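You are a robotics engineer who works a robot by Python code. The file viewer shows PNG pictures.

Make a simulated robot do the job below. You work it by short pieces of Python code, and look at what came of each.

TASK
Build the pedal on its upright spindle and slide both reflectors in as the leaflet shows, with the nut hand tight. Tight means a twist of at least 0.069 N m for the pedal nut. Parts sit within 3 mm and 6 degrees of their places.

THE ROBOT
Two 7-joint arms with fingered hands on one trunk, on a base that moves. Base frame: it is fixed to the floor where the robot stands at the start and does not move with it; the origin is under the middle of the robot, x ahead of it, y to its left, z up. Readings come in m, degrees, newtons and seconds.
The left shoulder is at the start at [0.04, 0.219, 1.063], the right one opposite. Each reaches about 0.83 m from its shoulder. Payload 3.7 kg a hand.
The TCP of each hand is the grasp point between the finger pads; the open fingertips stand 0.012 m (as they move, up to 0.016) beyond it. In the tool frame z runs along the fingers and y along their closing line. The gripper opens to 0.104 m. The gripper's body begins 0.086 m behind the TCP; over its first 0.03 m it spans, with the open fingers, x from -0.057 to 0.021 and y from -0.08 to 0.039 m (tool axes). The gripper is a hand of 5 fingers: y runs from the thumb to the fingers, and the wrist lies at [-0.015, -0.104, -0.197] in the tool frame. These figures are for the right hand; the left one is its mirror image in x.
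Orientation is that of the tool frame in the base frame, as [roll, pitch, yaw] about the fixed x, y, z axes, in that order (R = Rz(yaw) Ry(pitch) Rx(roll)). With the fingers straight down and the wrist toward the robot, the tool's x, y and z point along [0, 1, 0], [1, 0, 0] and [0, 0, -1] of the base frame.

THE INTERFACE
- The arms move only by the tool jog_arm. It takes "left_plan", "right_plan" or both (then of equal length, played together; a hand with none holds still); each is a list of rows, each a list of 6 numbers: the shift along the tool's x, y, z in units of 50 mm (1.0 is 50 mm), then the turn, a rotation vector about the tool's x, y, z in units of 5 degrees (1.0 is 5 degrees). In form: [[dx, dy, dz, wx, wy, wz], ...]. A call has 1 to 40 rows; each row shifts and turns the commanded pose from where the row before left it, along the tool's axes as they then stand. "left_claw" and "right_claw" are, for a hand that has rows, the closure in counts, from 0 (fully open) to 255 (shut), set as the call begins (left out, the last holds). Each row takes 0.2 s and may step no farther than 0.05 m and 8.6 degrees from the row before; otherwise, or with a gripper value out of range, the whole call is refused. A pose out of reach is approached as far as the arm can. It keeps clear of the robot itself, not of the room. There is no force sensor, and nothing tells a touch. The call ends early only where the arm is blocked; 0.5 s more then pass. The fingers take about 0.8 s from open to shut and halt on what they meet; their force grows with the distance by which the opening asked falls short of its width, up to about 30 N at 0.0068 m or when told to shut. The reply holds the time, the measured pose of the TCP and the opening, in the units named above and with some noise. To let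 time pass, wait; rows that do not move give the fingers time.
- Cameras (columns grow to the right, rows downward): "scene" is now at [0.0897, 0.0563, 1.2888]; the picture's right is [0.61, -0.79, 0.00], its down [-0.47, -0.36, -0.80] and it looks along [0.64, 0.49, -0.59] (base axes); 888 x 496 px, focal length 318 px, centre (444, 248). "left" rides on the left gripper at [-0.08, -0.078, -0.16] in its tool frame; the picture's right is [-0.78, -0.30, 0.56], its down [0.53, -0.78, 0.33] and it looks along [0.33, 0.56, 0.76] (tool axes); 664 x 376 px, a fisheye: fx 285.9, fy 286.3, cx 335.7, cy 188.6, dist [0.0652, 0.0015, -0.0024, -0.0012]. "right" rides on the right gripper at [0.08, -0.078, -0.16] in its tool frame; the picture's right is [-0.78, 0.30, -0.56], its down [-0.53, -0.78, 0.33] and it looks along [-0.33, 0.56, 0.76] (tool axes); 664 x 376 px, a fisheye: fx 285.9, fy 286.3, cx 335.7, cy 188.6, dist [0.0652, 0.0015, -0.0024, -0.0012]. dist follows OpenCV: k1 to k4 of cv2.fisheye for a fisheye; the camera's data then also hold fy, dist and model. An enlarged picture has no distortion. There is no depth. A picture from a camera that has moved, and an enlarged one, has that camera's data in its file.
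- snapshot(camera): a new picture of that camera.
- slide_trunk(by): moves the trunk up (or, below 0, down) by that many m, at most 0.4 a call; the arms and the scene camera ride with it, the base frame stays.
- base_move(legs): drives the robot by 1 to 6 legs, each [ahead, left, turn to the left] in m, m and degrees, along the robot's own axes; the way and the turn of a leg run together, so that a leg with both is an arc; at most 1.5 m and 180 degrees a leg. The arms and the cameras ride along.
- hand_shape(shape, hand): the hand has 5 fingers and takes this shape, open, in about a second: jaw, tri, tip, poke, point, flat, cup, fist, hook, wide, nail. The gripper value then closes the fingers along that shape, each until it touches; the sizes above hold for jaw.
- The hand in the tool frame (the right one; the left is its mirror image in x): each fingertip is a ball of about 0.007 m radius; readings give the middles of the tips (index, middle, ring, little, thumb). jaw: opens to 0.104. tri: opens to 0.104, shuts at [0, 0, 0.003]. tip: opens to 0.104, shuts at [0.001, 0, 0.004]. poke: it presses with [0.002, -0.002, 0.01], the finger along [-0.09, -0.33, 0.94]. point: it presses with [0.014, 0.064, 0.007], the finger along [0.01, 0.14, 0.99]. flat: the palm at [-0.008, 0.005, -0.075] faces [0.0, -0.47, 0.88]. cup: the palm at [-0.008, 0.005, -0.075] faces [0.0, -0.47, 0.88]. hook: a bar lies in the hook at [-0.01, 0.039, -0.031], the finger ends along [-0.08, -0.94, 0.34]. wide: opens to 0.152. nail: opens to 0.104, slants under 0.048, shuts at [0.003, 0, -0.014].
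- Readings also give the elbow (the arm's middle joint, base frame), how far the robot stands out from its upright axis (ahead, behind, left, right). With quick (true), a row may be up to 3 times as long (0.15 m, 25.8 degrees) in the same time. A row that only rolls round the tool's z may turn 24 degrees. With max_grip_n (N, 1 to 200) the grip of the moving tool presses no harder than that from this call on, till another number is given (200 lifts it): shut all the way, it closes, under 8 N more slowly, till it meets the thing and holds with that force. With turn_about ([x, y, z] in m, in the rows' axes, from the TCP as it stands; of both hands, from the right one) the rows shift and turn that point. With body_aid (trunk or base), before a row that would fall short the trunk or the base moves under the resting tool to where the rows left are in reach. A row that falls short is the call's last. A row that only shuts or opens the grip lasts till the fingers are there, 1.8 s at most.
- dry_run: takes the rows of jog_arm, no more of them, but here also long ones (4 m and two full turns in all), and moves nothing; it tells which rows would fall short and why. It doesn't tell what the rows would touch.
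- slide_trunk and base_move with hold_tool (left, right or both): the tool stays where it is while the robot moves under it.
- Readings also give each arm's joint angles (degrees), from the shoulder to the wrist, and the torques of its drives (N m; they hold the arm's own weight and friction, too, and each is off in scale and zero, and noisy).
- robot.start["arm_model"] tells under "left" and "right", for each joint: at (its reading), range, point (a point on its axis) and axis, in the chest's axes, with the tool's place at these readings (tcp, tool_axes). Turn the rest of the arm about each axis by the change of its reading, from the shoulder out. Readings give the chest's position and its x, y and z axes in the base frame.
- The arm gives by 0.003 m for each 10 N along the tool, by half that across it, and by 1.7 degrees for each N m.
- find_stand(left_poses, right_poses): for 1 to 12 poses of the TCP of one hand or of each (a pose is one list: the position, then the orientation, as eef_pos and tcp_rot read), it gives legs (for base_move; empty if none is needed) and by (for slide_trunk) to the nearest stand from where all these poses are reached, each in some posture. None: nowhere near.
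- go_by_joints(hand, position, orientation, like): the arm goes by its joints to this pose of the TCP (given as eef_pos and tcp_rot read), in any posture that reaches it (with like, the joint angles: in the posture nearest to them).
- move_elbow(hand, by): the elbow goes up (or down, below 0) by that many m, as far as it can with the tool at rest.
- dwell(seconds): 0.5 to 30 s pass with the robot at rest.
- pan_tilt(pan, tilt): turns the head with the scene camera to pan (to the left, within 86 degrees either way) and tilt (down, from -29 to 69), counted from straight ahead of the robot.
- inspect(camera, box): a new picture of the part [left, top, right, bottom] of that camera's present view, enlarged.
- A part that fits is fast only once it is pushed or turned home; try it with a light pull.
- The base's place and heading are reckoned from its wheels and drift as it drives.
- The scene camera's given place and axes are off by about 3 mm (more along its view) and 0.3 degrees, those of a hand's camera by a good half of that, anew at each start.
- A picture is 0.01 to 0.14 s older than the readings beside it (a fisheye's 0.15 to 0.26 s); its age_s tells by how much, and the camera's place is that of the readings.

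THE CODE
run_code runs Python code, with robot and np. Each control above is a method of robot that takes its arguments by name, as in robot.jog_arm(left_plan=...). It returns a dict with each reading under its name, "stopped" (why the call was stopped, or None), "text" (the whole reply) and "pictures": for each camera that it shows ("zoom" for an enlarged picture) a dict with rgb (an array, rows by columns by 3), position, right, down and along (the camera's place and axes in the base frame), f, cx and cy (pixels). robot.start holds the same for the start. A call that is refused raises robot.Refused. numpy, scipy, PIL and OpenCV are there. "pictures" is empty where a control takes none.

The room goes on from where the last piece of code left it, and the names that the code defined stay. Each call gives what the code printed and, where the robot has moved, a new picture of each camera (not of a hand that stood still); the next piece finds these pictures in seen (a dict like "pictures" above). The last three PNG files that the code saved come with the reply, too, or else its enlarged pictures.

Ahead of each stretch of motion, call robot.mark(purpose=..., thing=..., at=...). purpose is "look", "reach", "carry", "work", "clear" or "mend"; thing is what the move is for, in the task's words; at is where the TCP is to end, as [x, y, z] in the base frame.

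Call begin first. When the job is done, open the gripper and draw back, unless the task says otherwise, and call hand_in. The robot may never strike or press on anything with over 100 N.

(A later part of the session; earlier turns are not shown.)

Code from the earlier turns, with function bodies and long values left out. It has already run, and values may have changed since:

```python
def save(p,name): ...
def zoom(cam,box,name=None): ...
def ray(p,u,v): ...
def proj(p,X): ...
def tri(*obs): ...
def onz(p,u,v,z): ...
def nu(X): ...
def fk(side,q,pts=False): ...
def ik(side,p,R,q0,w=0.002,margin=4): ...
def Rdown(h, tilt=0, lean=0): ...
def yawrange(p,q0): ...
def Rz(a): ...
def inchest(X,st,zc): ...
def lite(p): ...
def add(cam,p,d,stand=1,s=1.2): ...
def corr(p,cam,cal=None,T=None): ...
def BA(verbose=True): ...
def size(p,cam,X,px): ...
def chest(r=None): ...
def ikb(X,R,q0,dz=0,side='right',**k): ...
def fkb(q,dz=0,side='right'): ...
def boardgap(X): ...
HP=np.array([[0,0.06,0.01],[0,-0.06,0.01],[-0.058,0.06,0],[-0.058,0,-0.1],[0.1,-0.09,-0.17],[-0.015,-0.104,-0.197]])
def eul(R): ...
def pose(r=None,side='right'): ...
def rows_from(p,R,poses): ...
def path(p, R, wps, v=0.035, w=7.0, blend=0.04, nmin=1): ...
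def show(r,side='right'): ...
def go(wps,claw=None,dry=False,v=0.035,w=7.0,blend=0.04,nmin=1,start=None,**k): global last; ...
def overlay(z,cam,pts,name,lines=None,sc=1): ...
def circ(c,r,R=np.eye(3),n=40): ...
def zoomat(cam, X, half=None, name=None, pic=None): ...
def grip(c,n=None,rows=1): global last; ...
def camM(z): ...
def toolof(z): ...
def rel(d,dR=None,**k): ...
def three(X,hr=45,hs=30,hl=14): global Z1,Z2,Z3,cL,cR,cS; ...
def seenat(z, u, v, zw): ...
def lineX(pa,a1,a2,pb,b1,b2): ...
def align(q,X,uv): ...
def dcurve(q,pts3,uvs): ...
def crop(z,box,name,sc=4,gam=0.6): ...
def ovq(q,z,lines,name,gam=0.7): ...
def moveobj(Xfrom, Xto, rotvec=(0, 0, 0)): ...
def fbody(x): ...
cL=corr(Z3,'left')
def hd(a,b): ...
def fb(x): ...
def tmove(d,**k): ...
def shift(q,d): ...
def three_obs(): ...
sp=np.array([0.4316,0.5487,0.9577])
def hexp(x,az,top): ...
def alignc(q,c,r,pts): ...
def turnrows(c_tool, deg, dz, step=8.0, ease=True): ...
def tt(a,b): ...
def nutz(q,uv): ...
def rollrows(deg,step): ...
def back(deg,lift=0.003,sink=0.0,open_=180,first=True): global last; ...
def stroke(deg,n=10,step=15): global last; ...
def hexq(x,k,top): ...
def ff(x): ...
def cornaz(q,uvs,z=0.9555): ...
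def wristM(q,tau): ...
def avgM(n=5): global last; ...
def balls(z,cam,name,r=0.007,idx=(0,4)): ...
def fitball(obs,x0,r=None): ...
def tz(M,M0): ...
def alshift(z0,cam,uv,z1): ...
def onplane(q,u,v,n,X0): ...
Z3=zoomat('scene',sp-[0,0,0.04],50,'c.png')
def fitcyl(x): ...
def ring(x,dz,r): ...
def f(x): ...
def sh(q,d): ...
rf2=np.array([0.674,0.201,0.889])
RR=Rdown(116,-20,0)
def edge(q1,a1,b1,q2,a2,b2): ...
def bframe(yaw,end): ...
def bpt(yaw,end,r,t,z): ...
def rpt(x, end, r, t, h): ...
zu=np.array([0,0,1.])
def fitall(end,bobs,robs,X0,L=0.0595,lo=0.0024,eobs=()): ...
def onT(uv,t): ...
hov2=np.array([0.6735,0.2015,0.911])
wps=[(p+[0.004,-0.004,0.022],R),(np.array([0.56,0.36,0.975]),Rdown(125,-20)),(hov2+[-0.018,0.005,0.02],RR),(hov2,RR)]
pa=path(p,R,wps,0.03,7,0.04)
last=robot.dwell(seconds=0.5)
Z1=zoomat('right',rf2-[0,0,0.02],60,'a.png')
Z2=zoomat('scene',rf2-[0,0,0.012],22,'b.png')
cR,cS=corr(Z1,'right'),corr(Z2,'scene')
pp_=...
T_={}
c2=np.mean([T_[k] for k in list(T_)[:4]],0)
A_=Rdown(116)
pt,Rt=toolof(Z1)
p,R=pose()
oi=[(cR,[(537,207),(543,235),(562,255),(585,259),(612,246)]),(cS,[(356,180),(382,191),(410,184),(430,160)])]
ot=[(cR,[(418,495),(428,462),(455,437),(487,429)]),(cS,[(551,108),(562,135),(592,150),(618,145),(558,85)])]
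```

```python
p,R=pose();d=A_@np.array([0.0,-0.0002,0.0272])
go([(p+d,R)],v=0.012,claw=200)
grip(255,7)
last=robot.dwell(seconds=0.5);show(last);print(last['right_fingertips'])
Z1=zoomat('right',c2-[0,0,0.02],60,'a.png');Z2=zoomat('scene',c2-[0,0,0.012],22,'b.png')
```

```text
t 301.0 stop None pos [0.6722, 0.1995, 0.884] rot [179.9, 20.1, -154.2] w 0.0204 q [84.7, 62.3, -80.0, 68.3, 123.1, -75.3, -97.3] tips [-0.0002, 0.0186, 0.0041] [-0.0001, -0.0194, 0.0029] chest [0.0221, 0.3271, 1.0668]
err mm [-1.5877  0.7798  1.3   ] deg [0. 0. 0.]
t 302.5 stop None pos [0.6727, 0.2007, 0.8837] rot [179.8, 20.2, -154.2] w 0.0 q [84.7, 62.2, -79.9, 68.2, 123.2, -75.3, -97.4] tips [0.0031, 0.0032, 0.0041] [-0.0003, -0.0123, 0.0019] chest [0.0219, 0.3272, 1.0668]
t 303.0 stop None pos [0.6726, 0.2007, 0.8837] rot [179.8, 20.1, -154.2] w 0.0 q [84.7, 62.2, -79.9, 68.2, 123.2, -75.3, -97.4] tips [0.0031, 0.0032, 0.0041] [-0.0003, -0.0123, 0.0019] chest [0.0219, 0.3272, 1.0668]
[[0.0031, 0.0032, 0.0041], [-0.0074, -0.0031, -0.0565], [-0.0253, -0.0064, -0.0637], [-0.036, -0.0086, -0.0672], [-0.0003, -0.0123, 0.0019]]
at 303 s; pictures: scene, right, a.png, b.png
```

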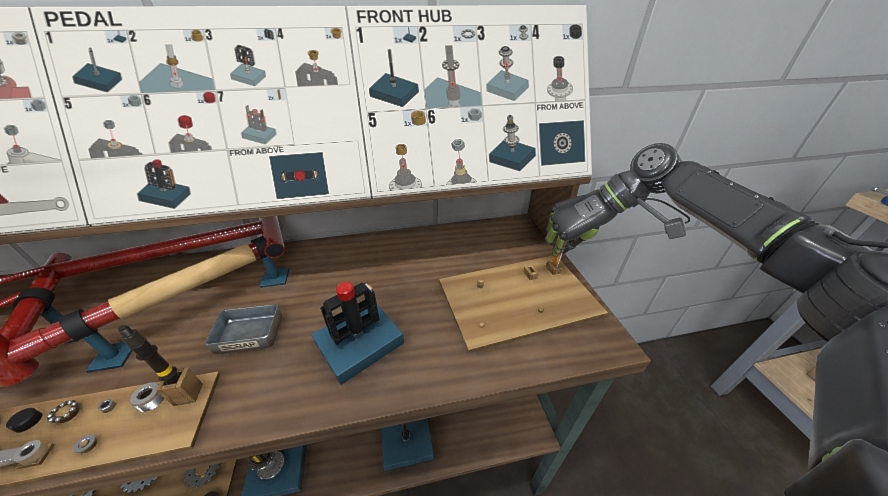

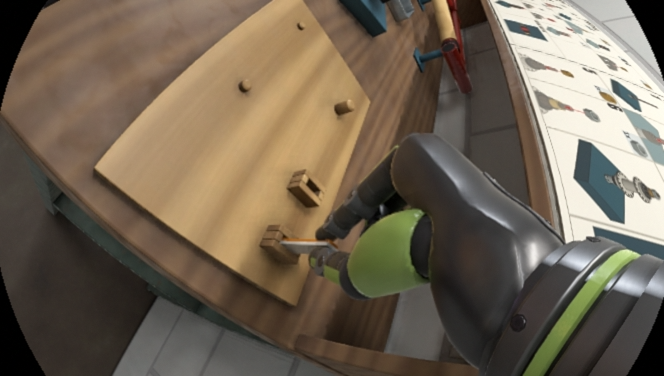

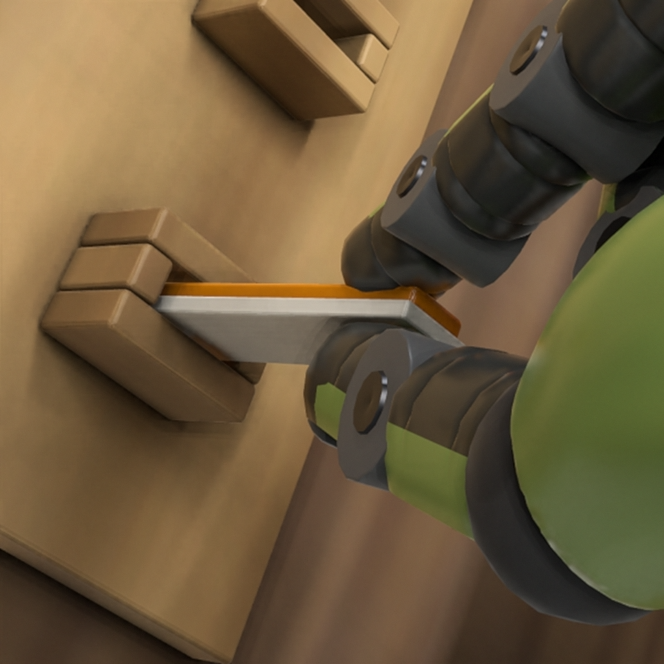

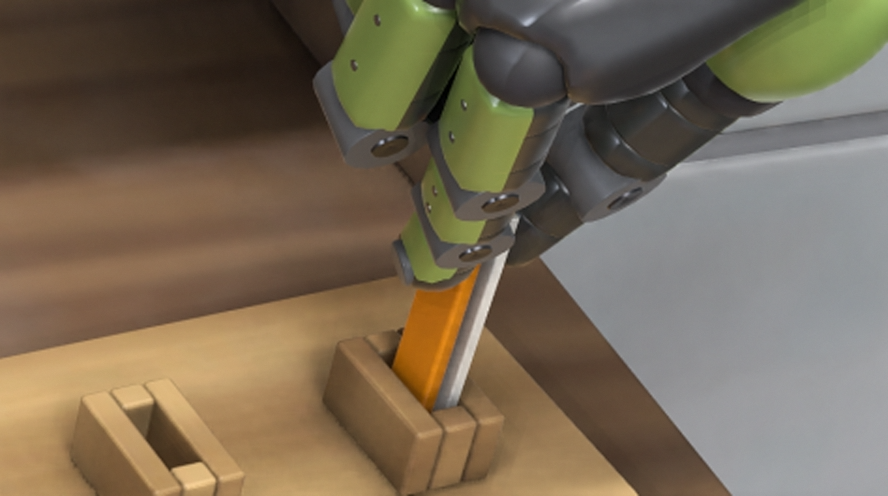

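```python
yaw=138.2;erL,etL=bframe(yaw,'L');RP=Rdown(yaw,-20,0)
hovL=np.r_[(sp+(0.0375+0.0045+0.001)*erL)[:2],1.006]
robot.mark(purpose='carry',thing='second reflector',at=[0.400,0.577,0.964])
p,R=pose()
wps=[(p+[0,0,0.036],R),(np.array([0.595,0.265,0.97]),Rdown(120,-20)),(np.array([0.47,0.46,1.035]),Rdown(134,-20)),(hovL+[0.004,-0.006,0.027],RP),(hovL,RP)]
first=[(p+[0,0,z_],R) for z_ in (0.005,0.014,0.026)]
rest=path(first[-1][0],R,wps,0.028,7,0.02)
print(min(boardgap(X+R_@h) for X,R_ in first+rest for h in HP))
# lower end of the reflector against the cap
for X,R_ in rest: print(((X-sp)[:2]@erL*1000).round(0),((X-sp)[:2]@etL[:2]*1000).round(0),(X[2]-0.054).round(3)) if False else print(np.round([(X-sp)@erL,(X-sp)@etL,X[2]-0.054],3))
print(robot.dry_run(right_plan=rows_from(p,R,first+rest))['text'])
```

```text
0.022475203230335854
[-0.408  0.099  0.867]
[-0.384  0.1    0.88 ]
[-0.359  0.101  0.892]
[-0.335  0.102  0.904]
[-0.31   0.101  0.915]
[-0.285  0.095  0.924]
[-0.259  0.088  0.931]
[-0.234  0.081  0.938]
[-0.209  0.074  0.946]
[-0.183  0.067  0.953]
[-0.158  0.06   0.961]
[-0.132  0.053  0.968]
[-0.107  0.046  0.975]
[-0.081  0.038  0.98 ]
[-0.055  0.03   0.98 ]
[-0.029  0.022  0.98 ]
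[-0.003  0.014  0.98 ]
[0.023 0.006 0.979]
[0.04  0.001 0.965]
[0.043 0.    0.952]
every row is in reach
right fingertips at the last pose, as now bent (base frame): [[0.396, 0.578, 1.001], [0.395, 0.566, 1.061], [0.406, 0.575, 1.073], [0.413, 0.58, 1.082], [0.41, 0.57, 1.003]]
at 303 s; pictures: scene
```

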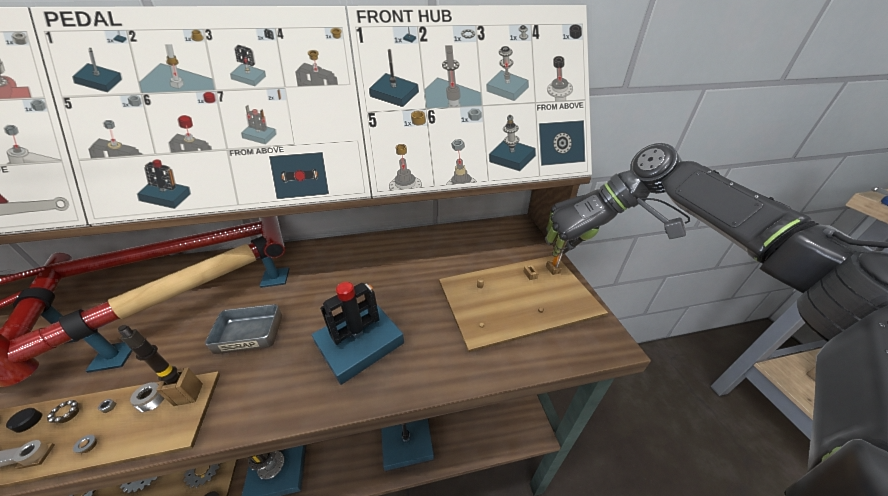

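```python
last=robot.jog_arm(right_plan=rows_from(p,R,first+rest));show(last)
last=robot.dwell(seconds=0.5);show(last);print(last['right_fingertips'])
XL=bpt(yaw,'L',36,0,0.936)
three(XL+[0,0,0.035],60,28,19)
```

```text
t 308.5 stop None pos [0.4008, 0.5774, 1.0056] rot [179.7, 19.6, -131.7] w 0.0 q [102.4, 19.5, -82.5, 90.0, 115.7, -62.1, -51.2] tips [0.002, 0.0025, 0.0039] [0.0019, -0.0117, 0.0039] chest [0.0218, 0.3284, 1.0658]
t 309.0 stop None pos [0.4007, 0.5773, 1.0056] rot [179.7, 19.6, -131.7] w 0.0 q [102.3, 19.5, -82.5, 90.0, 115.7, -62.2, -51.2] tips [0.002, 0.0025, 0.0039] [0.0019, -0.0117, 0.0039] chest [0.0218, 0.3284, 1.0658]
[[0.002, 0.0025, 0.0039], [-0.008, -0.0023, -0.0594], [-0.0248, -0.0048, -0.0672], [-0.0373, -0.0072, -0.0709], [0.0019, -0.0117, 0.0039]]
at 309 s; pictures: scene, right, a.png, b.png, c.png
```

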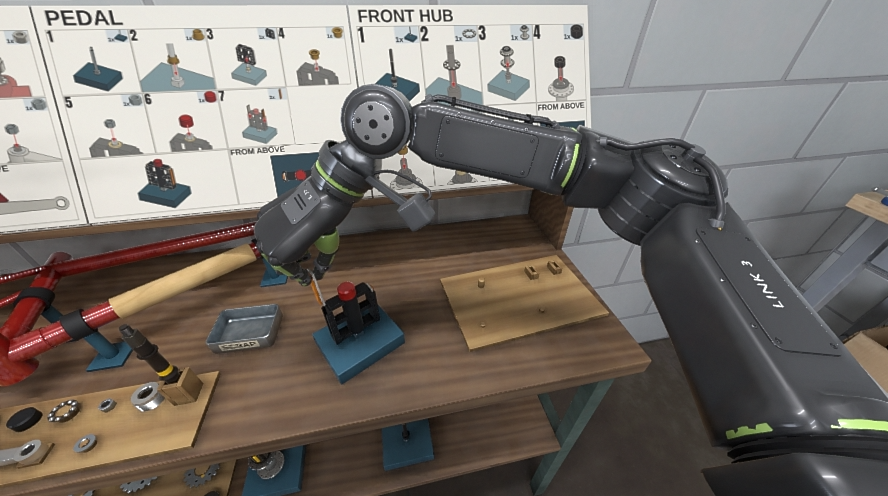

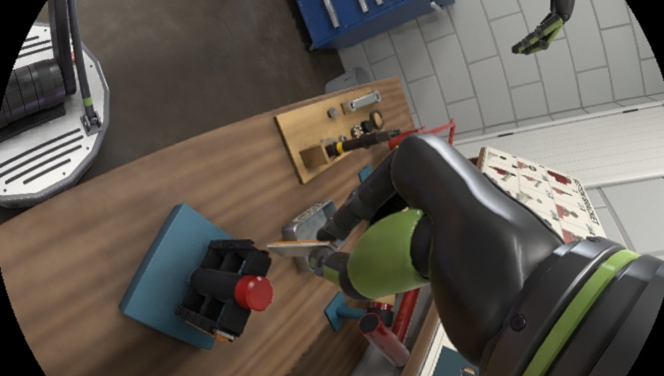

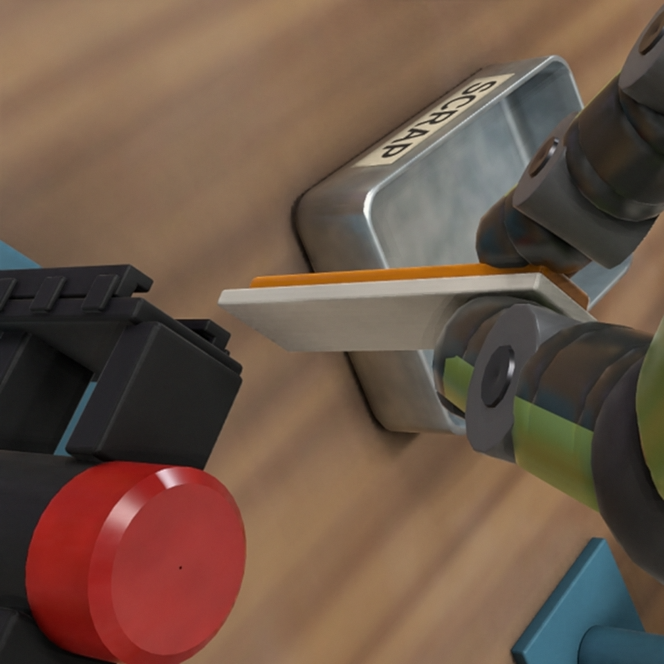

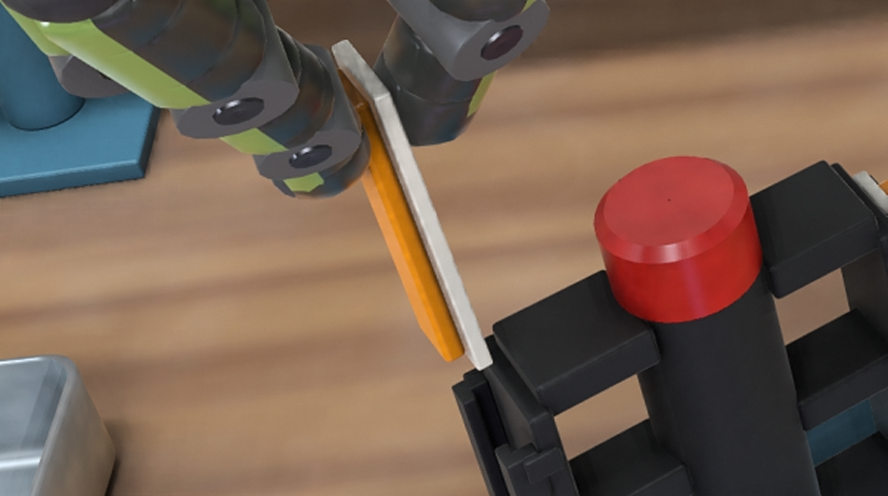

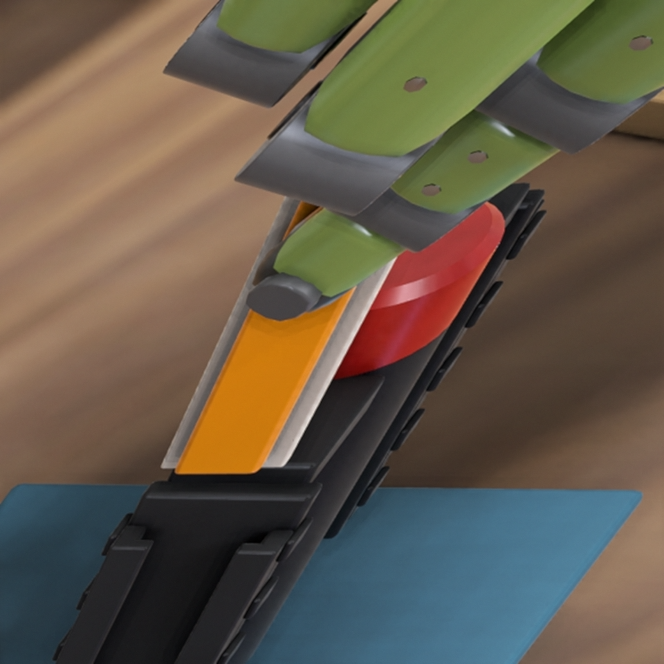

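```python
bobs=[(Z1,'right',[((39.6,11.2,.936),(131,265)),((39.6,6.1,.936),(154,280)),((37.6,6.1,.936),(148,292)),((39.6,-11.2,.936),(229,334)),((39.6,-6.1,.936),(209,320)),((31,9,.946),(158,324)),((31,-9,.946),(242,379)),((34,11,.9424),(143,298)),((0,0,.962),(180,567))]),
(Z2,'scene',[((0,0,.962),(669,200)),((31,-9,.946),(493,325)),((31,9,.946),(539,387)),((39.6,-11.2,.936),(452,386)),((39.6,-6.1,.936),(464,403)),((39.6,6.1,.936),(495,448)),((39.6,11.2,.936),(507,468)),((34,11,.9424),(534,424))]),
(Z3,'left',[((39.6,-11.2,.936),(110,547)),((39.6,-6.1,.936),(147,548)),((37.6,-6.1,.936),(153,540)),((39.6,6.1,.936),(237,553)),((39.6,11.2,.936),(277,553)),((34,-11,.9424),(142,496)),((34,11,.9424),(311,498))])]
robs=[(Z1,'right',[((1.3,7.75,0),(223,290)),((-1.3,7.75,0),(218,305)),((-1.3,-7.75,0),(288,351)),((4.5,5,'lo'),(253,278)),((1.3,7.75,'T'),(541,273)),((-1.3,7.75,'T'),(534,288))]),
(Z2,'scene',[((-1.3,7.75,0),(493,364)),((1.3,7.75,0),(479,371)),((4.5,5,'lo'),(447,362)),((4.5,-5,'lo'),(421,327)),((-1.3,7.75,'T'),(389,93)),((1.3,7.75,'T'),(374,99)),((-1.3,-7.75,'T'),(346,40)),((1.3,-7.75,'T'),(332,46))]),
(Z3,'left',[((1.3,-7.75,0),(161,468)),((1.3,7.75,0),(283,467)),((4.5,-5,'lo'),(175,473)),((4.5,5,'lo'),(253,473)),((1.3,-7.75,'E'),(285,197)),((1.3,7.75,'E'),(392,262))])]
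xf=fitall('L',bobs,robs,XL+[0,0,0.017])
```

```text
body yaw 139.7; lower end: out 1.05 near -2.01 above 17.21 mm; lean of top out 1.4 near -0.4, twist 0.9 deg; L 59.5 lens from 2.3
res [0.1 0.2 0.2 0.5 0.3 0.3 0.2 0.4 0.6 0.4 0.4 0.5 0.2 0.1 0.1 0.4 0.5 0.2 0.1 0.1 0.4 0.3 0.2 0.2 0.2 0.2 0.1 0.3 0.2 0.3 0.3 0.1 0.2 0.1 0.2 0.2 0.2 0.3 0.2
 0.2 0.2 0.1 0.2 0.2] shift [-1.4 -3.2  0.1 -1.4  1.  -1.5]
at 309 s; pictures: none, as the robot has not moved
```

```python
yaw=139.7;er,et=bframe(yaw,'L')
rv=np.cross(zu,er)*(-1.2)+np.cross(zu,et)*0.4-zu*0.9
go([moveobj(xf[1:4],bpt(yaw,'L',35.9+1.0,0,0.9359+0.0035),rv)],nmin=4,v=0.005)
last=robot.dwell(seconds=0.5);show(last);print(last['right_fingertips'])
three(XL+[0,0,0.028],52,24,17)
```

```text
t 310.1 stop None pos [0.3989, 0.5753, 0.991] rot [178.8, 20.1, -132.8] w 0.0 q [100.7, 21.2, -83.0, 92.8, 113.7, -59.5, -50.1] tips [0.002, 0.0025, 0.0039] [0.0019, -0.0117, 0.0039] chest [0.0219, 0.3283, 1.0658]
err mm [-1.1735  0.5096 -0.9839] deg [-0.3087  0.1381  0.2256]
t 310.6 stop None pos [0.3989, 0.5755, 0.9913] rot [178.8, 20.2, -132.8] w 0.0 q [100.7, 21.2, -83.0, 92.8, 113.8, -59.5, -50.1] tips [0.002, 0.0025, 0.0039] [0.0019, -0.0117, 0.0039] chest [0.0218, 0.3283, 1.0658]
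[[0.002, 0.0025, 0.0039], [-0.008, -0.0023, -0.0594], [-0.0248, -0.0048, -0.0672], [-0.0373, -0.0072, -0.0709], [0.0019, -0.0117, 0.0039]]
at 311 s; pictures: scene, right, a.png, b.png, c.png
```

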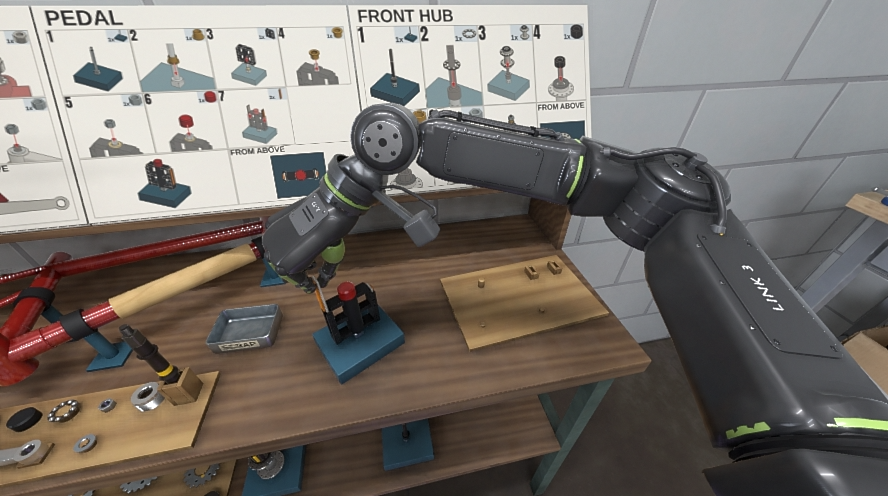

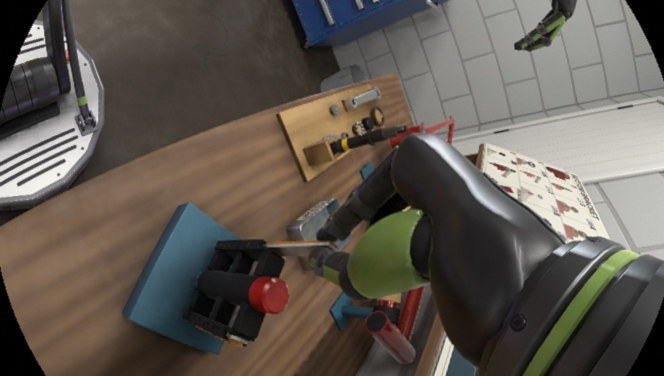

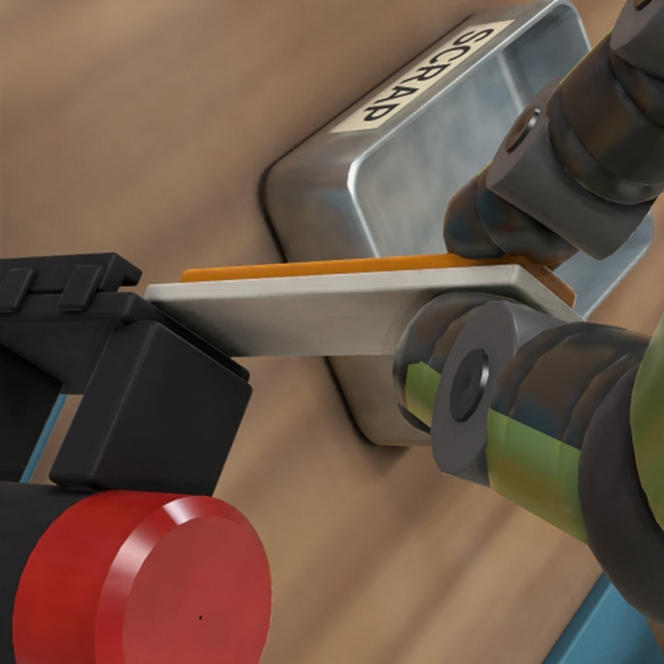

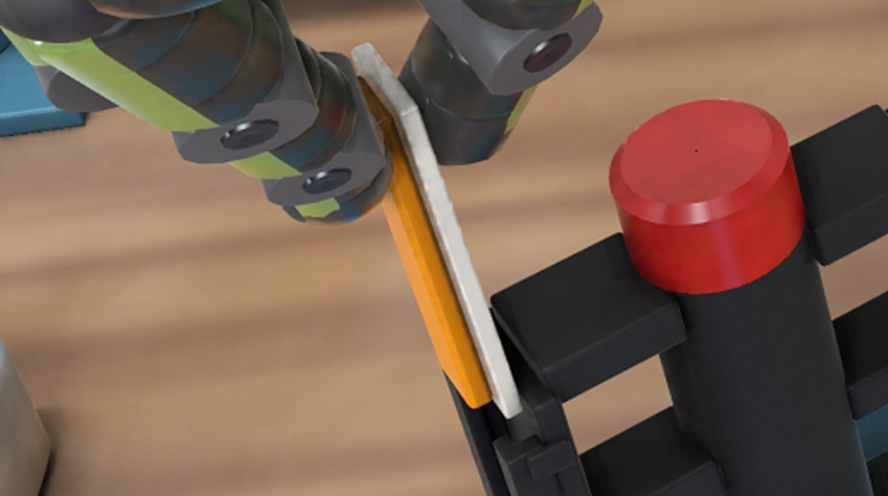

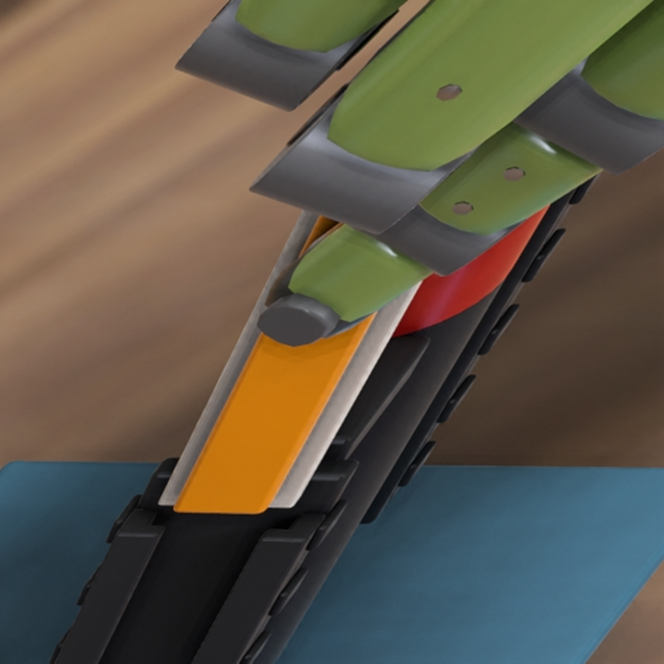

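```python
bobs=[(Z1,'right',[((39.6,11.2,.936),(114,253)),((39.6,6.1,.936),(142,271)),((37.6,6.1,.936),(135,286)),((31,9,.946),(156,321)),((31,-9,.946),(253,388)),((34,11,.9424),(135,292)),((34,-11,.9424),(250,374)),((0,0,.962),(200,617))]),
(Z2,'scene',[((0,0,.962),(696,150)),((31,-9,.946),(491,297)),((31,9,.946),(544,370)),((39.6,6.1,.936),(493,440)),((39.6,11.2,.936),(508,463)),((34,11,.9424),(538,413))]),
(Z3,'left',[((39.6,-11.2,.936),(116,536)),((39.6,-6.1,.936),(158,537)),((37.6,-6.1,.936),(164,527)),((39.6,6.1,.936),(259,542)),((39.6,11.2,.936),(304,542)),((34,-11,.9424),(152,478)),((34,11,.9424),(343,481))])]
robs=[(Z1,'right',[((1.3,7.75,0),(149,285)),((-1.3,7.75,0),(143,299)),((4.5,5,'lo'),(184,270)),((1.3,7.75,'T'),(520,264)),((-1.3,7.75,'T'),(512,282))]),
(Z2,'scene',[((-1.3,7.75,0),(523,411)),((1.3,7.75,0),(507,419)),((4.5,5,'lo'),(472,409)),((4.5,-5,'lo'),(441,367)),((-1.3,7.75,'T'),(417,106)),((1.3,7.75,'T'),(400,113)),((-1.3,-7.75,'T'),(368,42)),((1.3,-7.75,'T'),(351,49))]),
(Z3,'left',[((1.3,-7.75,0),(157,505)),((1.3,7.75,0),(293,507)),((4.5,-5,'lo'),(173,512)),((4.5,5,'lo'),(261,514)),((1.3,-7.75,'E'),(303,210)),((1.3,7.75,'E'),(418,284))])]
xf=fitall('L',bobs,robs,XL+[0,0,0.003])
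```

```text
body yaw 140.0; lower end: out 0.06 near -0.38 above 3.97 mm; lean of top out 0.5 near 0.3, twist -0.1 deg; L 59.4 lens from 2.2
res [0.2 0.2 0.3 0.3 0.3 0.3 0.4 0.6 0.4 0.4 0.4 0.1 0.2 0.6 0.  0.1 0.1 0.3 0.2 0.  0.2 0.3 0.4 0.2 0.2 0.4 0.3 0.1 0.1 0.2 0.2 0.2 0.2 0.2 0.3 0.4 0.2 0.1 0.2
 0.1] shift [-0.6 -2.8  0.3 -1.4  1.2 -1.7]
at 311 s; pictures: none, as the robot has not moved
```

```python
robot.mark(purpose='work',thing='second reflector',at=[0.399,0.575,0.966])
p,R=pose();a=p-er*0.0003+et*0.0004
last=robot.jog_arm(right_plan=rows_from(p,R,[(a-[0,0,0.0015],R),(a-[0,0,0.0045],R),(a-[0,0,0.008],R)]));show(last)
last=robot.dwell(seconds=0.5);show(last);print(last['right_fingertips'],wristM(last['right_joint angles'],last['right_joint torques']))
three(XL+[0,0,0.022],52,24,17)
```

```text
t 311.7 stop None pos [0.3999, 0.5733, 0.9848] rot [178.7, 20.2, -133.0] w 0.0 q [99.9, 21.7, -83.4, 93.7, 113.0, -58.8, -50.0] tips [0.002, 0.0025, 0.0039] [0.0019, -0.0117, 0.0039] chest [0.0218, 0.3283, 1.0658]
t 312.2 stop None pos [0.4002, 0.5736, 0.9847] rot [178.8, 20.2, -132.8] w 0.0 q [99.9, 21.6, -83.3, 93.5, 113.0, -58.9, -50.1] tips [0.002, 0.0025, 0.0039] [0.0019, -0.0117, 0.0039] chest [0.0218, 0.3283, 1.0658]
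[[0.002, 0.0025, 0.0039], [-0.008, -0.0023, -0.0594], [-0.0248, -0.0048, -0.0672], [-0.0373, -0.0072, -0.0709], [0.0019, -0.0117, 0.0039]] [-0.6595 -0.2434  0.2336]
at 312 s; pictures: scene, right, a.png, b.png, c.png
```

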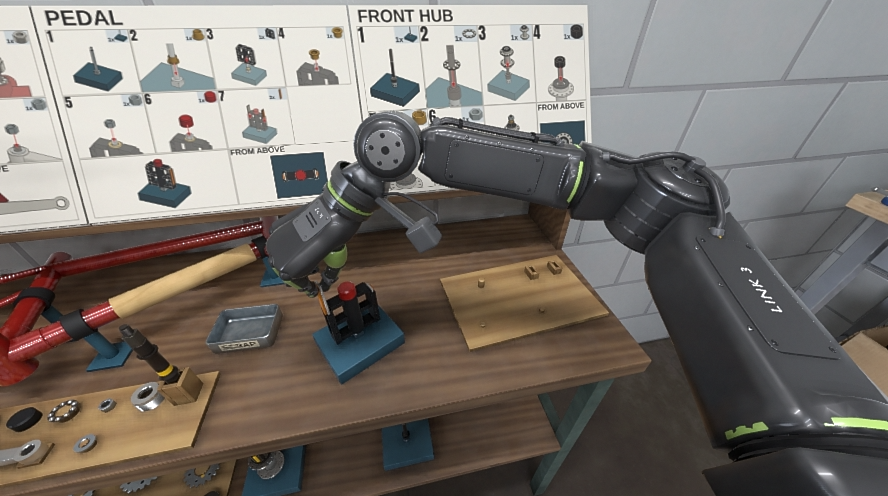

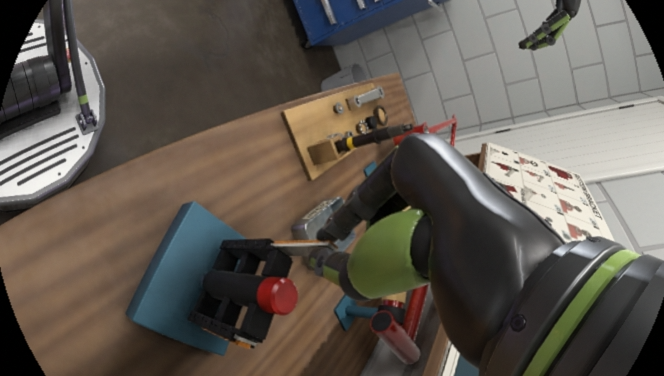

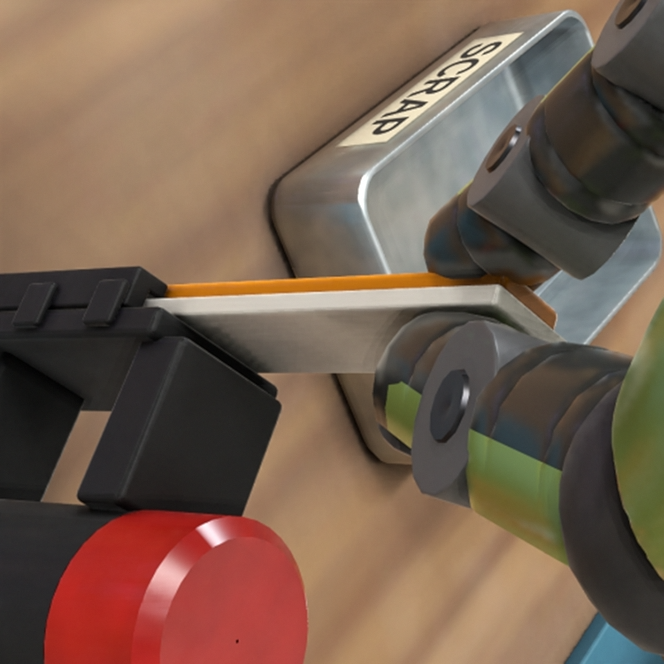

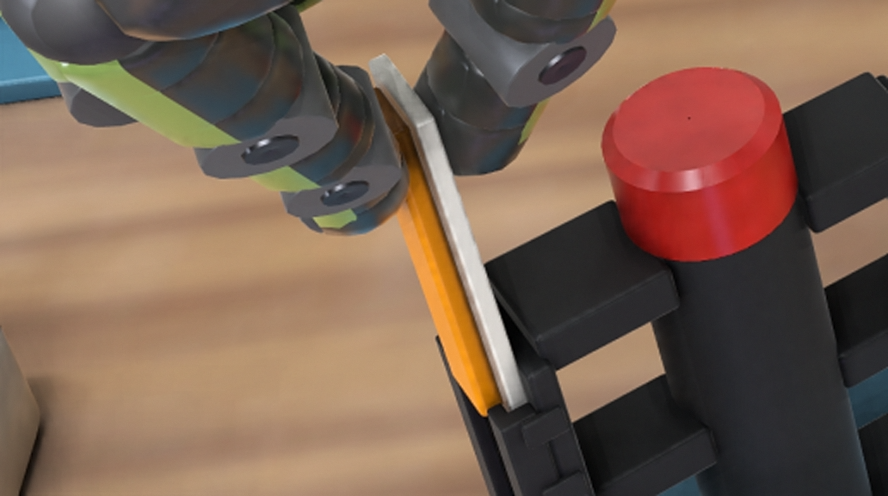

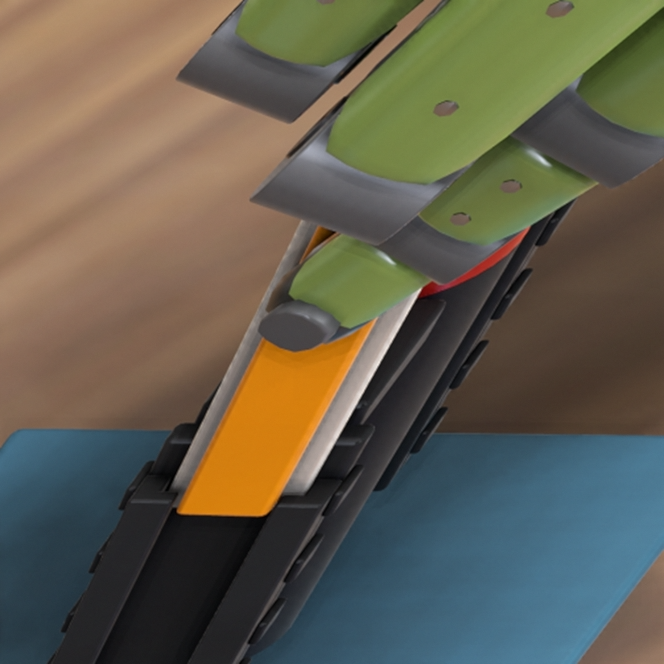

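```python
p,R=pose()
go([(p+er*0.0002-[0,0,0.018],R)],v=0.006)
print(last['right_fingertips'],wristM(last['right_joint angles'],last['right_joint torques']))
Za=zoomat('scene',XL+[0,0,0.005],24,'a.png')
last=robot.jog_arm(right_plan=[[0]*6],right_claw=222);show(last)
last=robot.dwell(seconds=0.5);show(last)
Z1=zoomat('right',XL+[0,0,-0.005],52,None);Z2=zoomat('scene',XL+[0,0,-0.015],26,'b.png');Z3=zoomat('left',XL+[0,0,-0.025],17,'c.png')
```

```text
t 313.5 stop None pos [0.3986, 0.5721, 0.9662] rot [178.8, 20.2, -132.8] w 0.0 q [98.1, 21.9, -84.2, 94.7, 111.2, -57.3, -50.0] tips [0.0027, 0.0041, 0.0035] [0.0019, -0.0117, 0.0039] chest [0.0218, 0.3283, 1.0658]
err mm [-1.4475 -1.6294 -0.5   ] deg [0. 0. 0.]
[[0.0027, 0.0041, 0.0035], [-0.008, -0.0023, -0.0594], [-0.0248, -0.0048, -0.0672], [-0.0373, -0.0072, -0.0709], [0.0019, -0.0117, 0.0039]] [-0.6699 -0.2391  0.1802]
t 314.8 stop None pos [0.3986, 0.5722, 0.9663] rot [178.8, 20.2, -132.8] w 0.0147 q [98.1, 21.9, -84.2, 94.6, 111.2, -57.3, -50.0] tips [-0.0003, 0.0149, 0.0038] [-0.0004, -0.0155, 0.0028] chest [0.0218, 0.3283, 1.0658]
t 315.3 stop None pos [0.3986, 0.5722, 0.9663] rot [178.8, 20.2, -132.8] w 0.013 q [98.1, 21.9, -84.2, 94.6, 111.2, -57.3, -50.0] tips [0.0, 0.0143, 0.004] [-0.0004, -0.0155, 0.0028] chest [0.0218, 0.3283, 1.0658]
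at 315 s; pictures: scene, right, a.png, b.png, c.png
```

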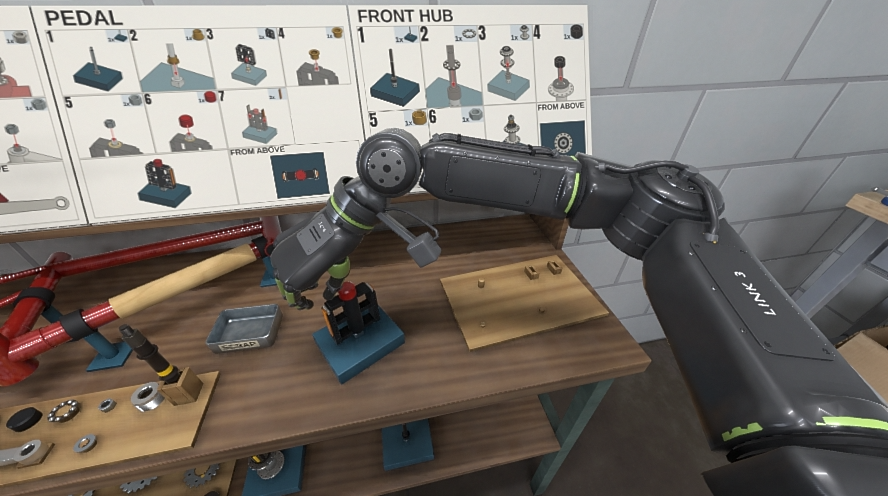

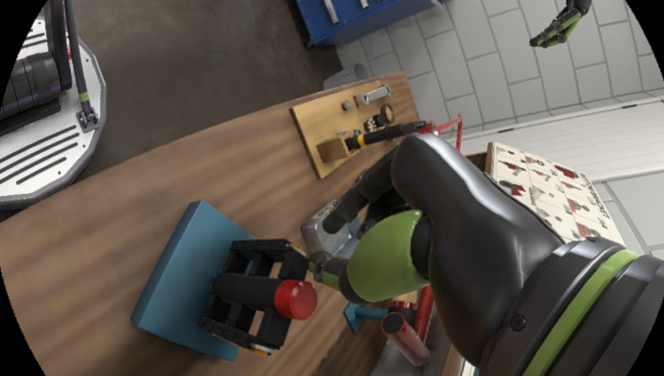

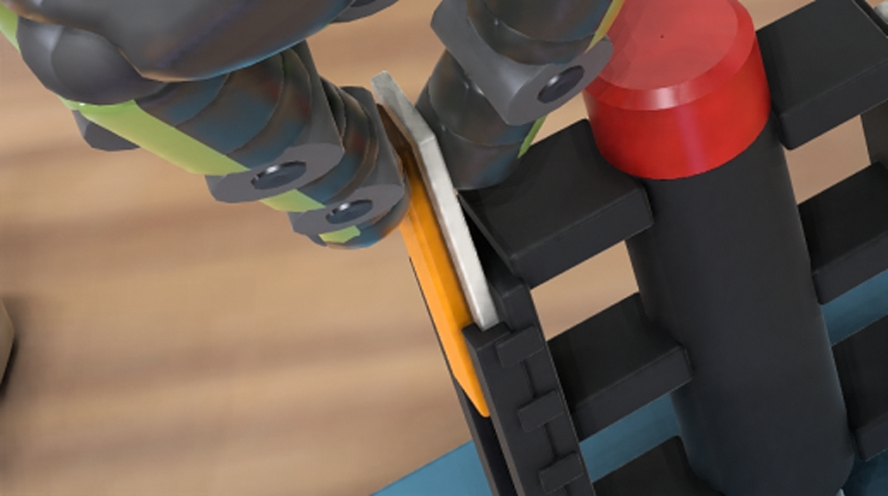

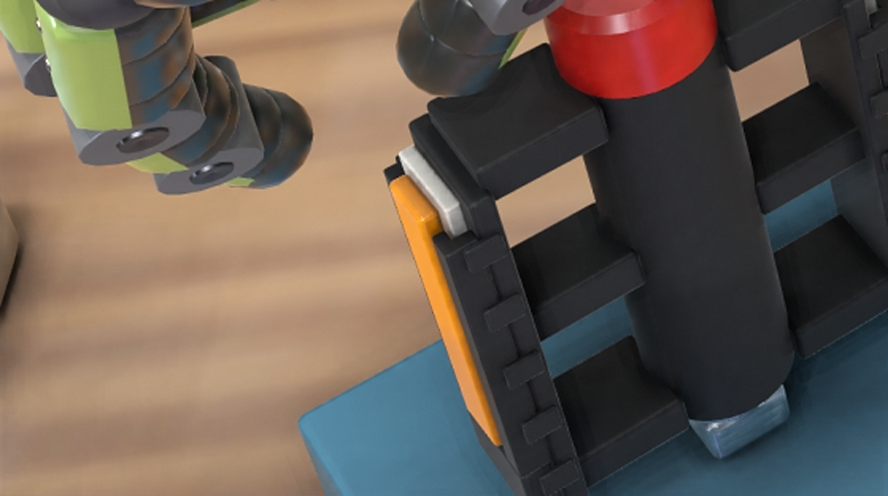

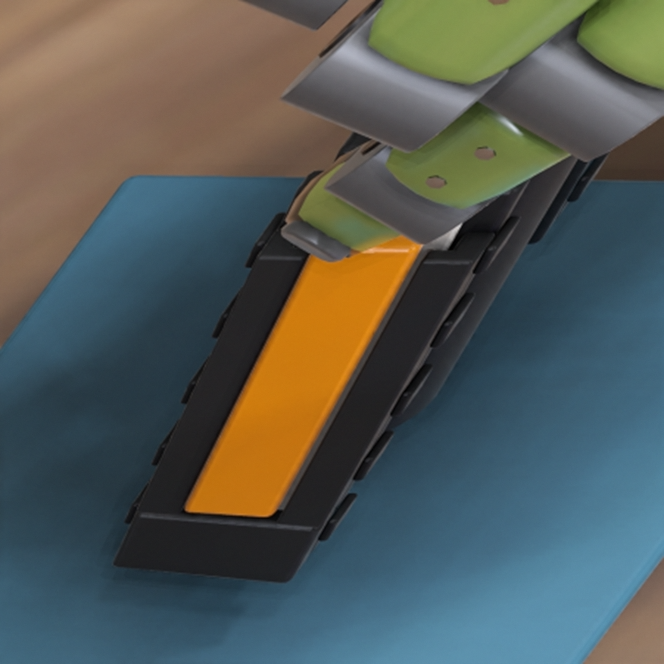

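```python
Z1=zoomat('right',sp-[0,0,0.04],95,'a.png');Z2=zoomat('scene',sp-[0,0,0.05],55,'b.png')
cR,cS=corr(Z1,'right'),corr(Z2,'scene')
```

```text
at 315 s; pictures: a.png, b.png
```

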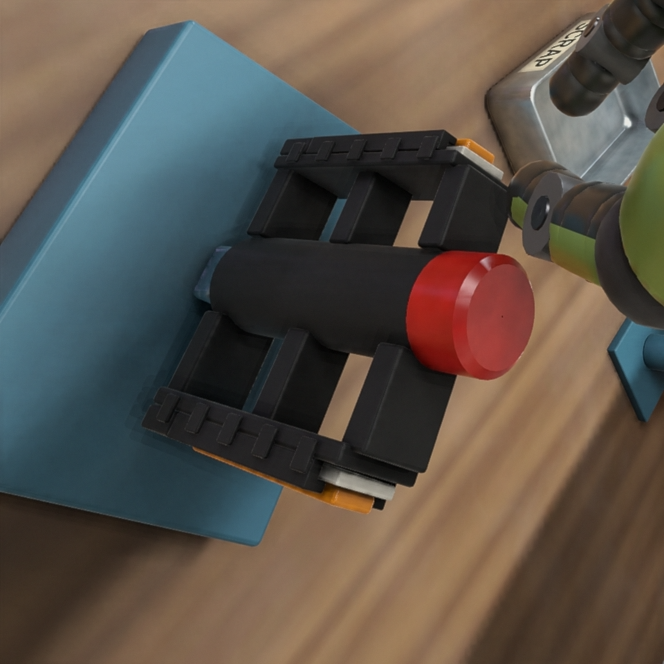

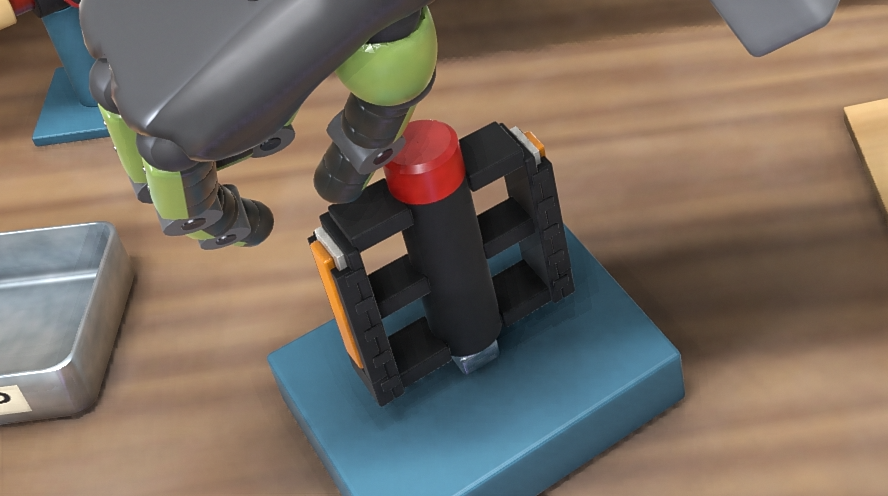

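```python
print('right cam: bars',hd(onz(cR,364,455,.946),onz(cR,466,165,.946)),'bottom',hd(onz(cR,141,426,.8687),onz(cR,288,139,.8687)),'block',hd(onz(cR,0,310,.849),onz(cR,191,21,.849)))
print('scene: bars',hd(onz(cS,500,122,.946),onz(cS,328,205,.946)),'bottom',hd(onz(cS,575,293,.8687),onz(cS,382,406,.8687)),'block',hd(onz(cS,680,355,.849),onz(cS,455,495,.849)),hd(onz(cS,335,321,.849),onz(cS,269,357,.849)))
```

```text
right cam: bars 141.03072108579823 bottom 139.79028398908176 block 139.08565681037055
scene: bars 138.00472934049787 bottom 139.2315749583834 block 138.48499066679358 139.32617333631546
at 315 s; pictures: none, as the robot has not moved
```

```python
fin=np.array([0.37,0.42,1.07])
robot.mark(purpose='clear',thing='second reflector',at=fin.tolist())
p,R=pose()
go([(p+er*0.004+[0,0,0.045],R)],v=0.025)
wps=[(np.array([0.385,0.53,1.05]),Rdown(132,-18)),(fin,Rdown(115,-12))]
go(wps,dry=True)
go(wps,claw=0,max_grip_n=200)
last=robot.dwell(seconds=1.0);show(last)
three(sp-[0,0,0.04],60,36,26)
```

```text
t 316.2 stop None pos [0.3955, 0.5768, 1.0103] rot [178.8, 20.1, -132.7] w 0.013 q [102.0, 20.4, -81.8, 92.0, 114.5, -61.0, -49.2] tips [0.0, 0.0143, 0.004] [-0.0004, -0.0155, 0.0028] chest [0.022, 0.3278, 1.0689]
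err mm [-0.0493  2.0128 -1.    ] deg [ 0.0344 -0.1019  0.0918]
every row is in reach
right fingertips at the last pose, as now bent (base frame): [[0.365, 0.433, 1.067], [0.371, 0.416, 1.118], [0.385, 0.419, 1.13], [0.394, 0.422, 1.139], [0.377, 0.406, 1.068]]
t 318.0 stop None pos [0.3694, 0.4194, 1.0711] rot [179.9, 12.0, -155.2] w 0.0917 q [116.1, 44.4, -79.2, 115.3, 119.6, -68.2, -17.9] tips [-0.0002, 0.0579, 0.0021] [-0.0002, -0.0595, 0.0007] chest [0.0211, 0.3275, 1.0627]
err mm [-0.6 -0.6  1.1] deg [ 0.0584  0.0002 -0.1956]
t 319.0 stop None pos [0.3695, 0.4198, 1.071] rot [-180.0, 11.9, -155.1] w 0.0917 q [116.1, 44.3, -79.2, 115.2, 119.6, -68.2, -18.0] tips [-0.0002, 0.0579, 0.0021] [-0.0002, -0.0595, 0.0007] chest [0.0211, 0.3274, 1.0627]
at 320 s; pictures: scene, right, a.png, b.png, c.png
```

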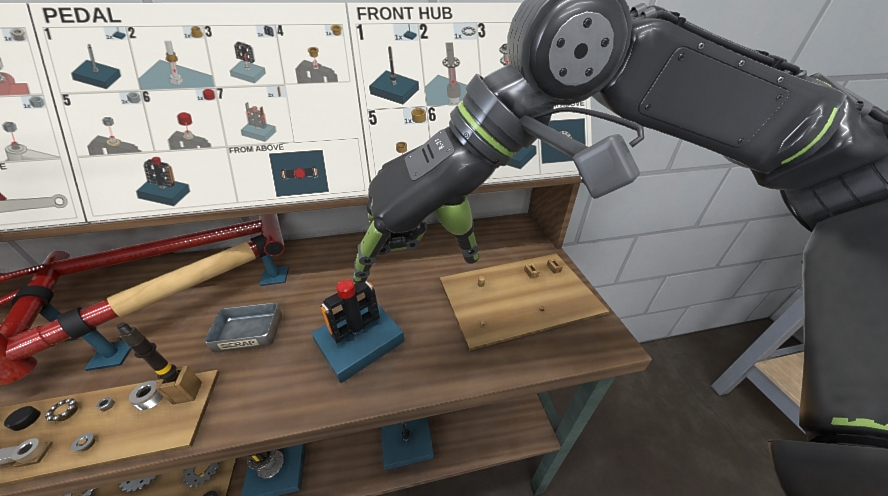

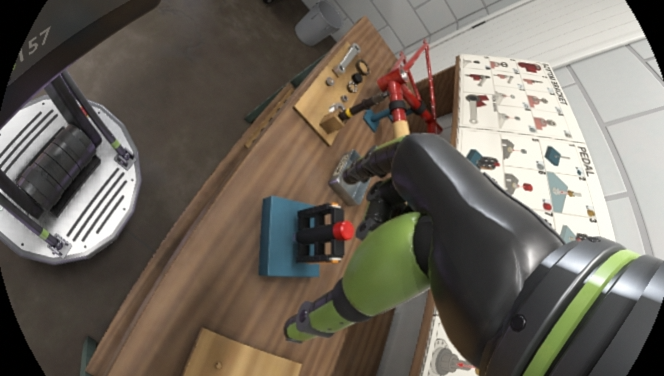

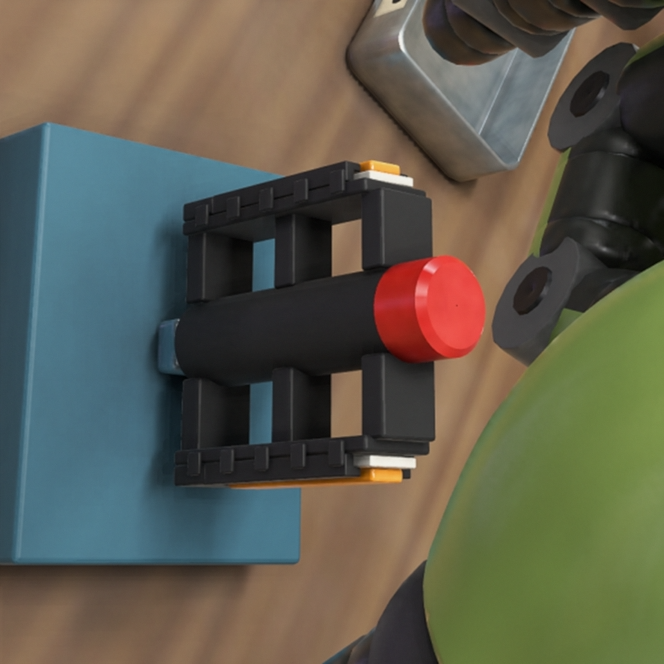

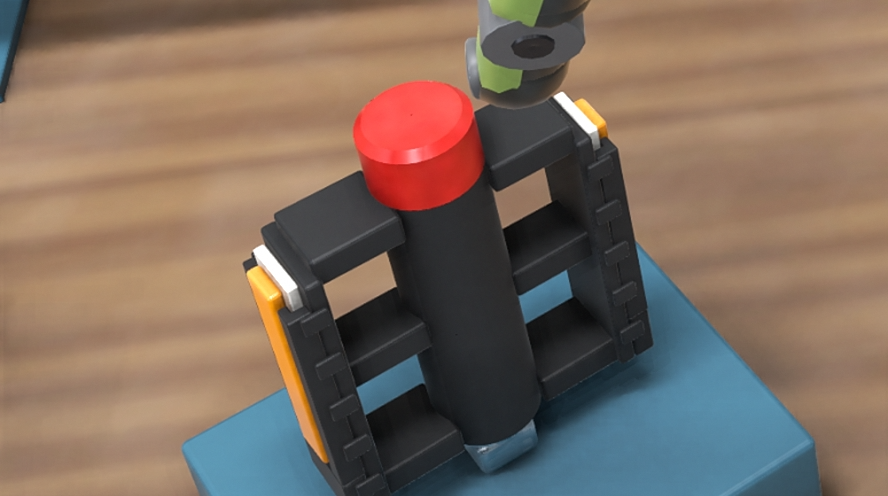

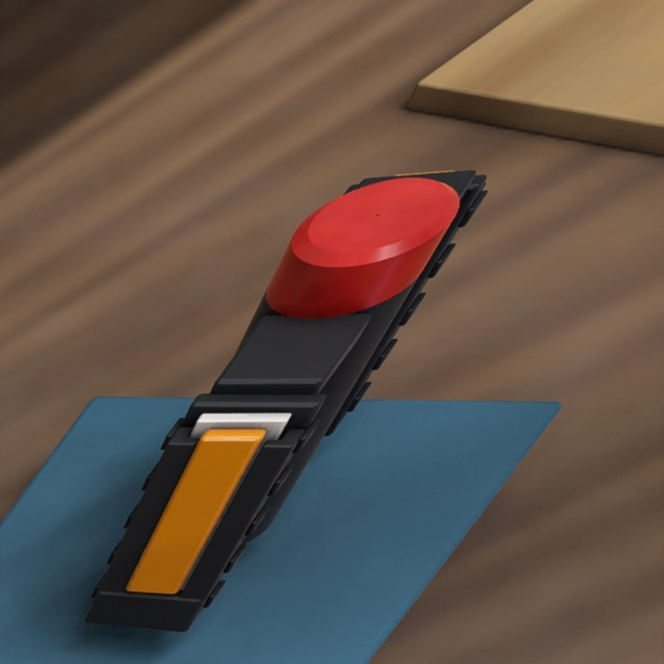

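```python
dot=np.r_[sp[:2],0.962]
print('cap',tri((cR,456,305),(cS,412,115),(cL,378,214)))
qR_,qS_,qL_=align(cR,dot,(456,305)),align(cS,dot,(412,115)),align(cL,dot,(378,214))
print('left plate top near',tri((qR_,370,171),(qS_,285,291),(qL_,288,420)),'left rail',tri((qR_,347,162),(qS_,292,326),(qL_,295,442)))
print('right plate top near',tri((qR_,370,467),(qS_,597,130)),'right rail',tri((qR_,344,475),(qS_,617,152)))
print('yaw',hd(onz(cR,175,485,.8687),onz(cR,183,205,.8687)),'block',hd(onz(cR,17,560,.849),onz(cR,47,123,.849)))
```

```text
cap (array([0.4313, 0.5479, 0.961 ]), array([0.2106, 0.2296, 0.1347]))
left plate top near (array([0.3987, 0.5666, 0.9399]), array([0.4235, 0.4541, 0.2894])) left rail (array([0.3946, 0.5649, 0.935 ]), array([0.364 , 0.6288, 0.3052]))
right plate top near (array([0.4562, 0.5198, 0.9381]), array([0.1309, 0.1309])) right rail (array([0.4548, 0.5154, 0.9333]), array([0.239, 0.239]))
yaw 140.3740344756717 block 139.60941325693682
at 320 s; pictures: none, as the robot has not moved
```

Request:
hand_in()

```text
Handed in.
```

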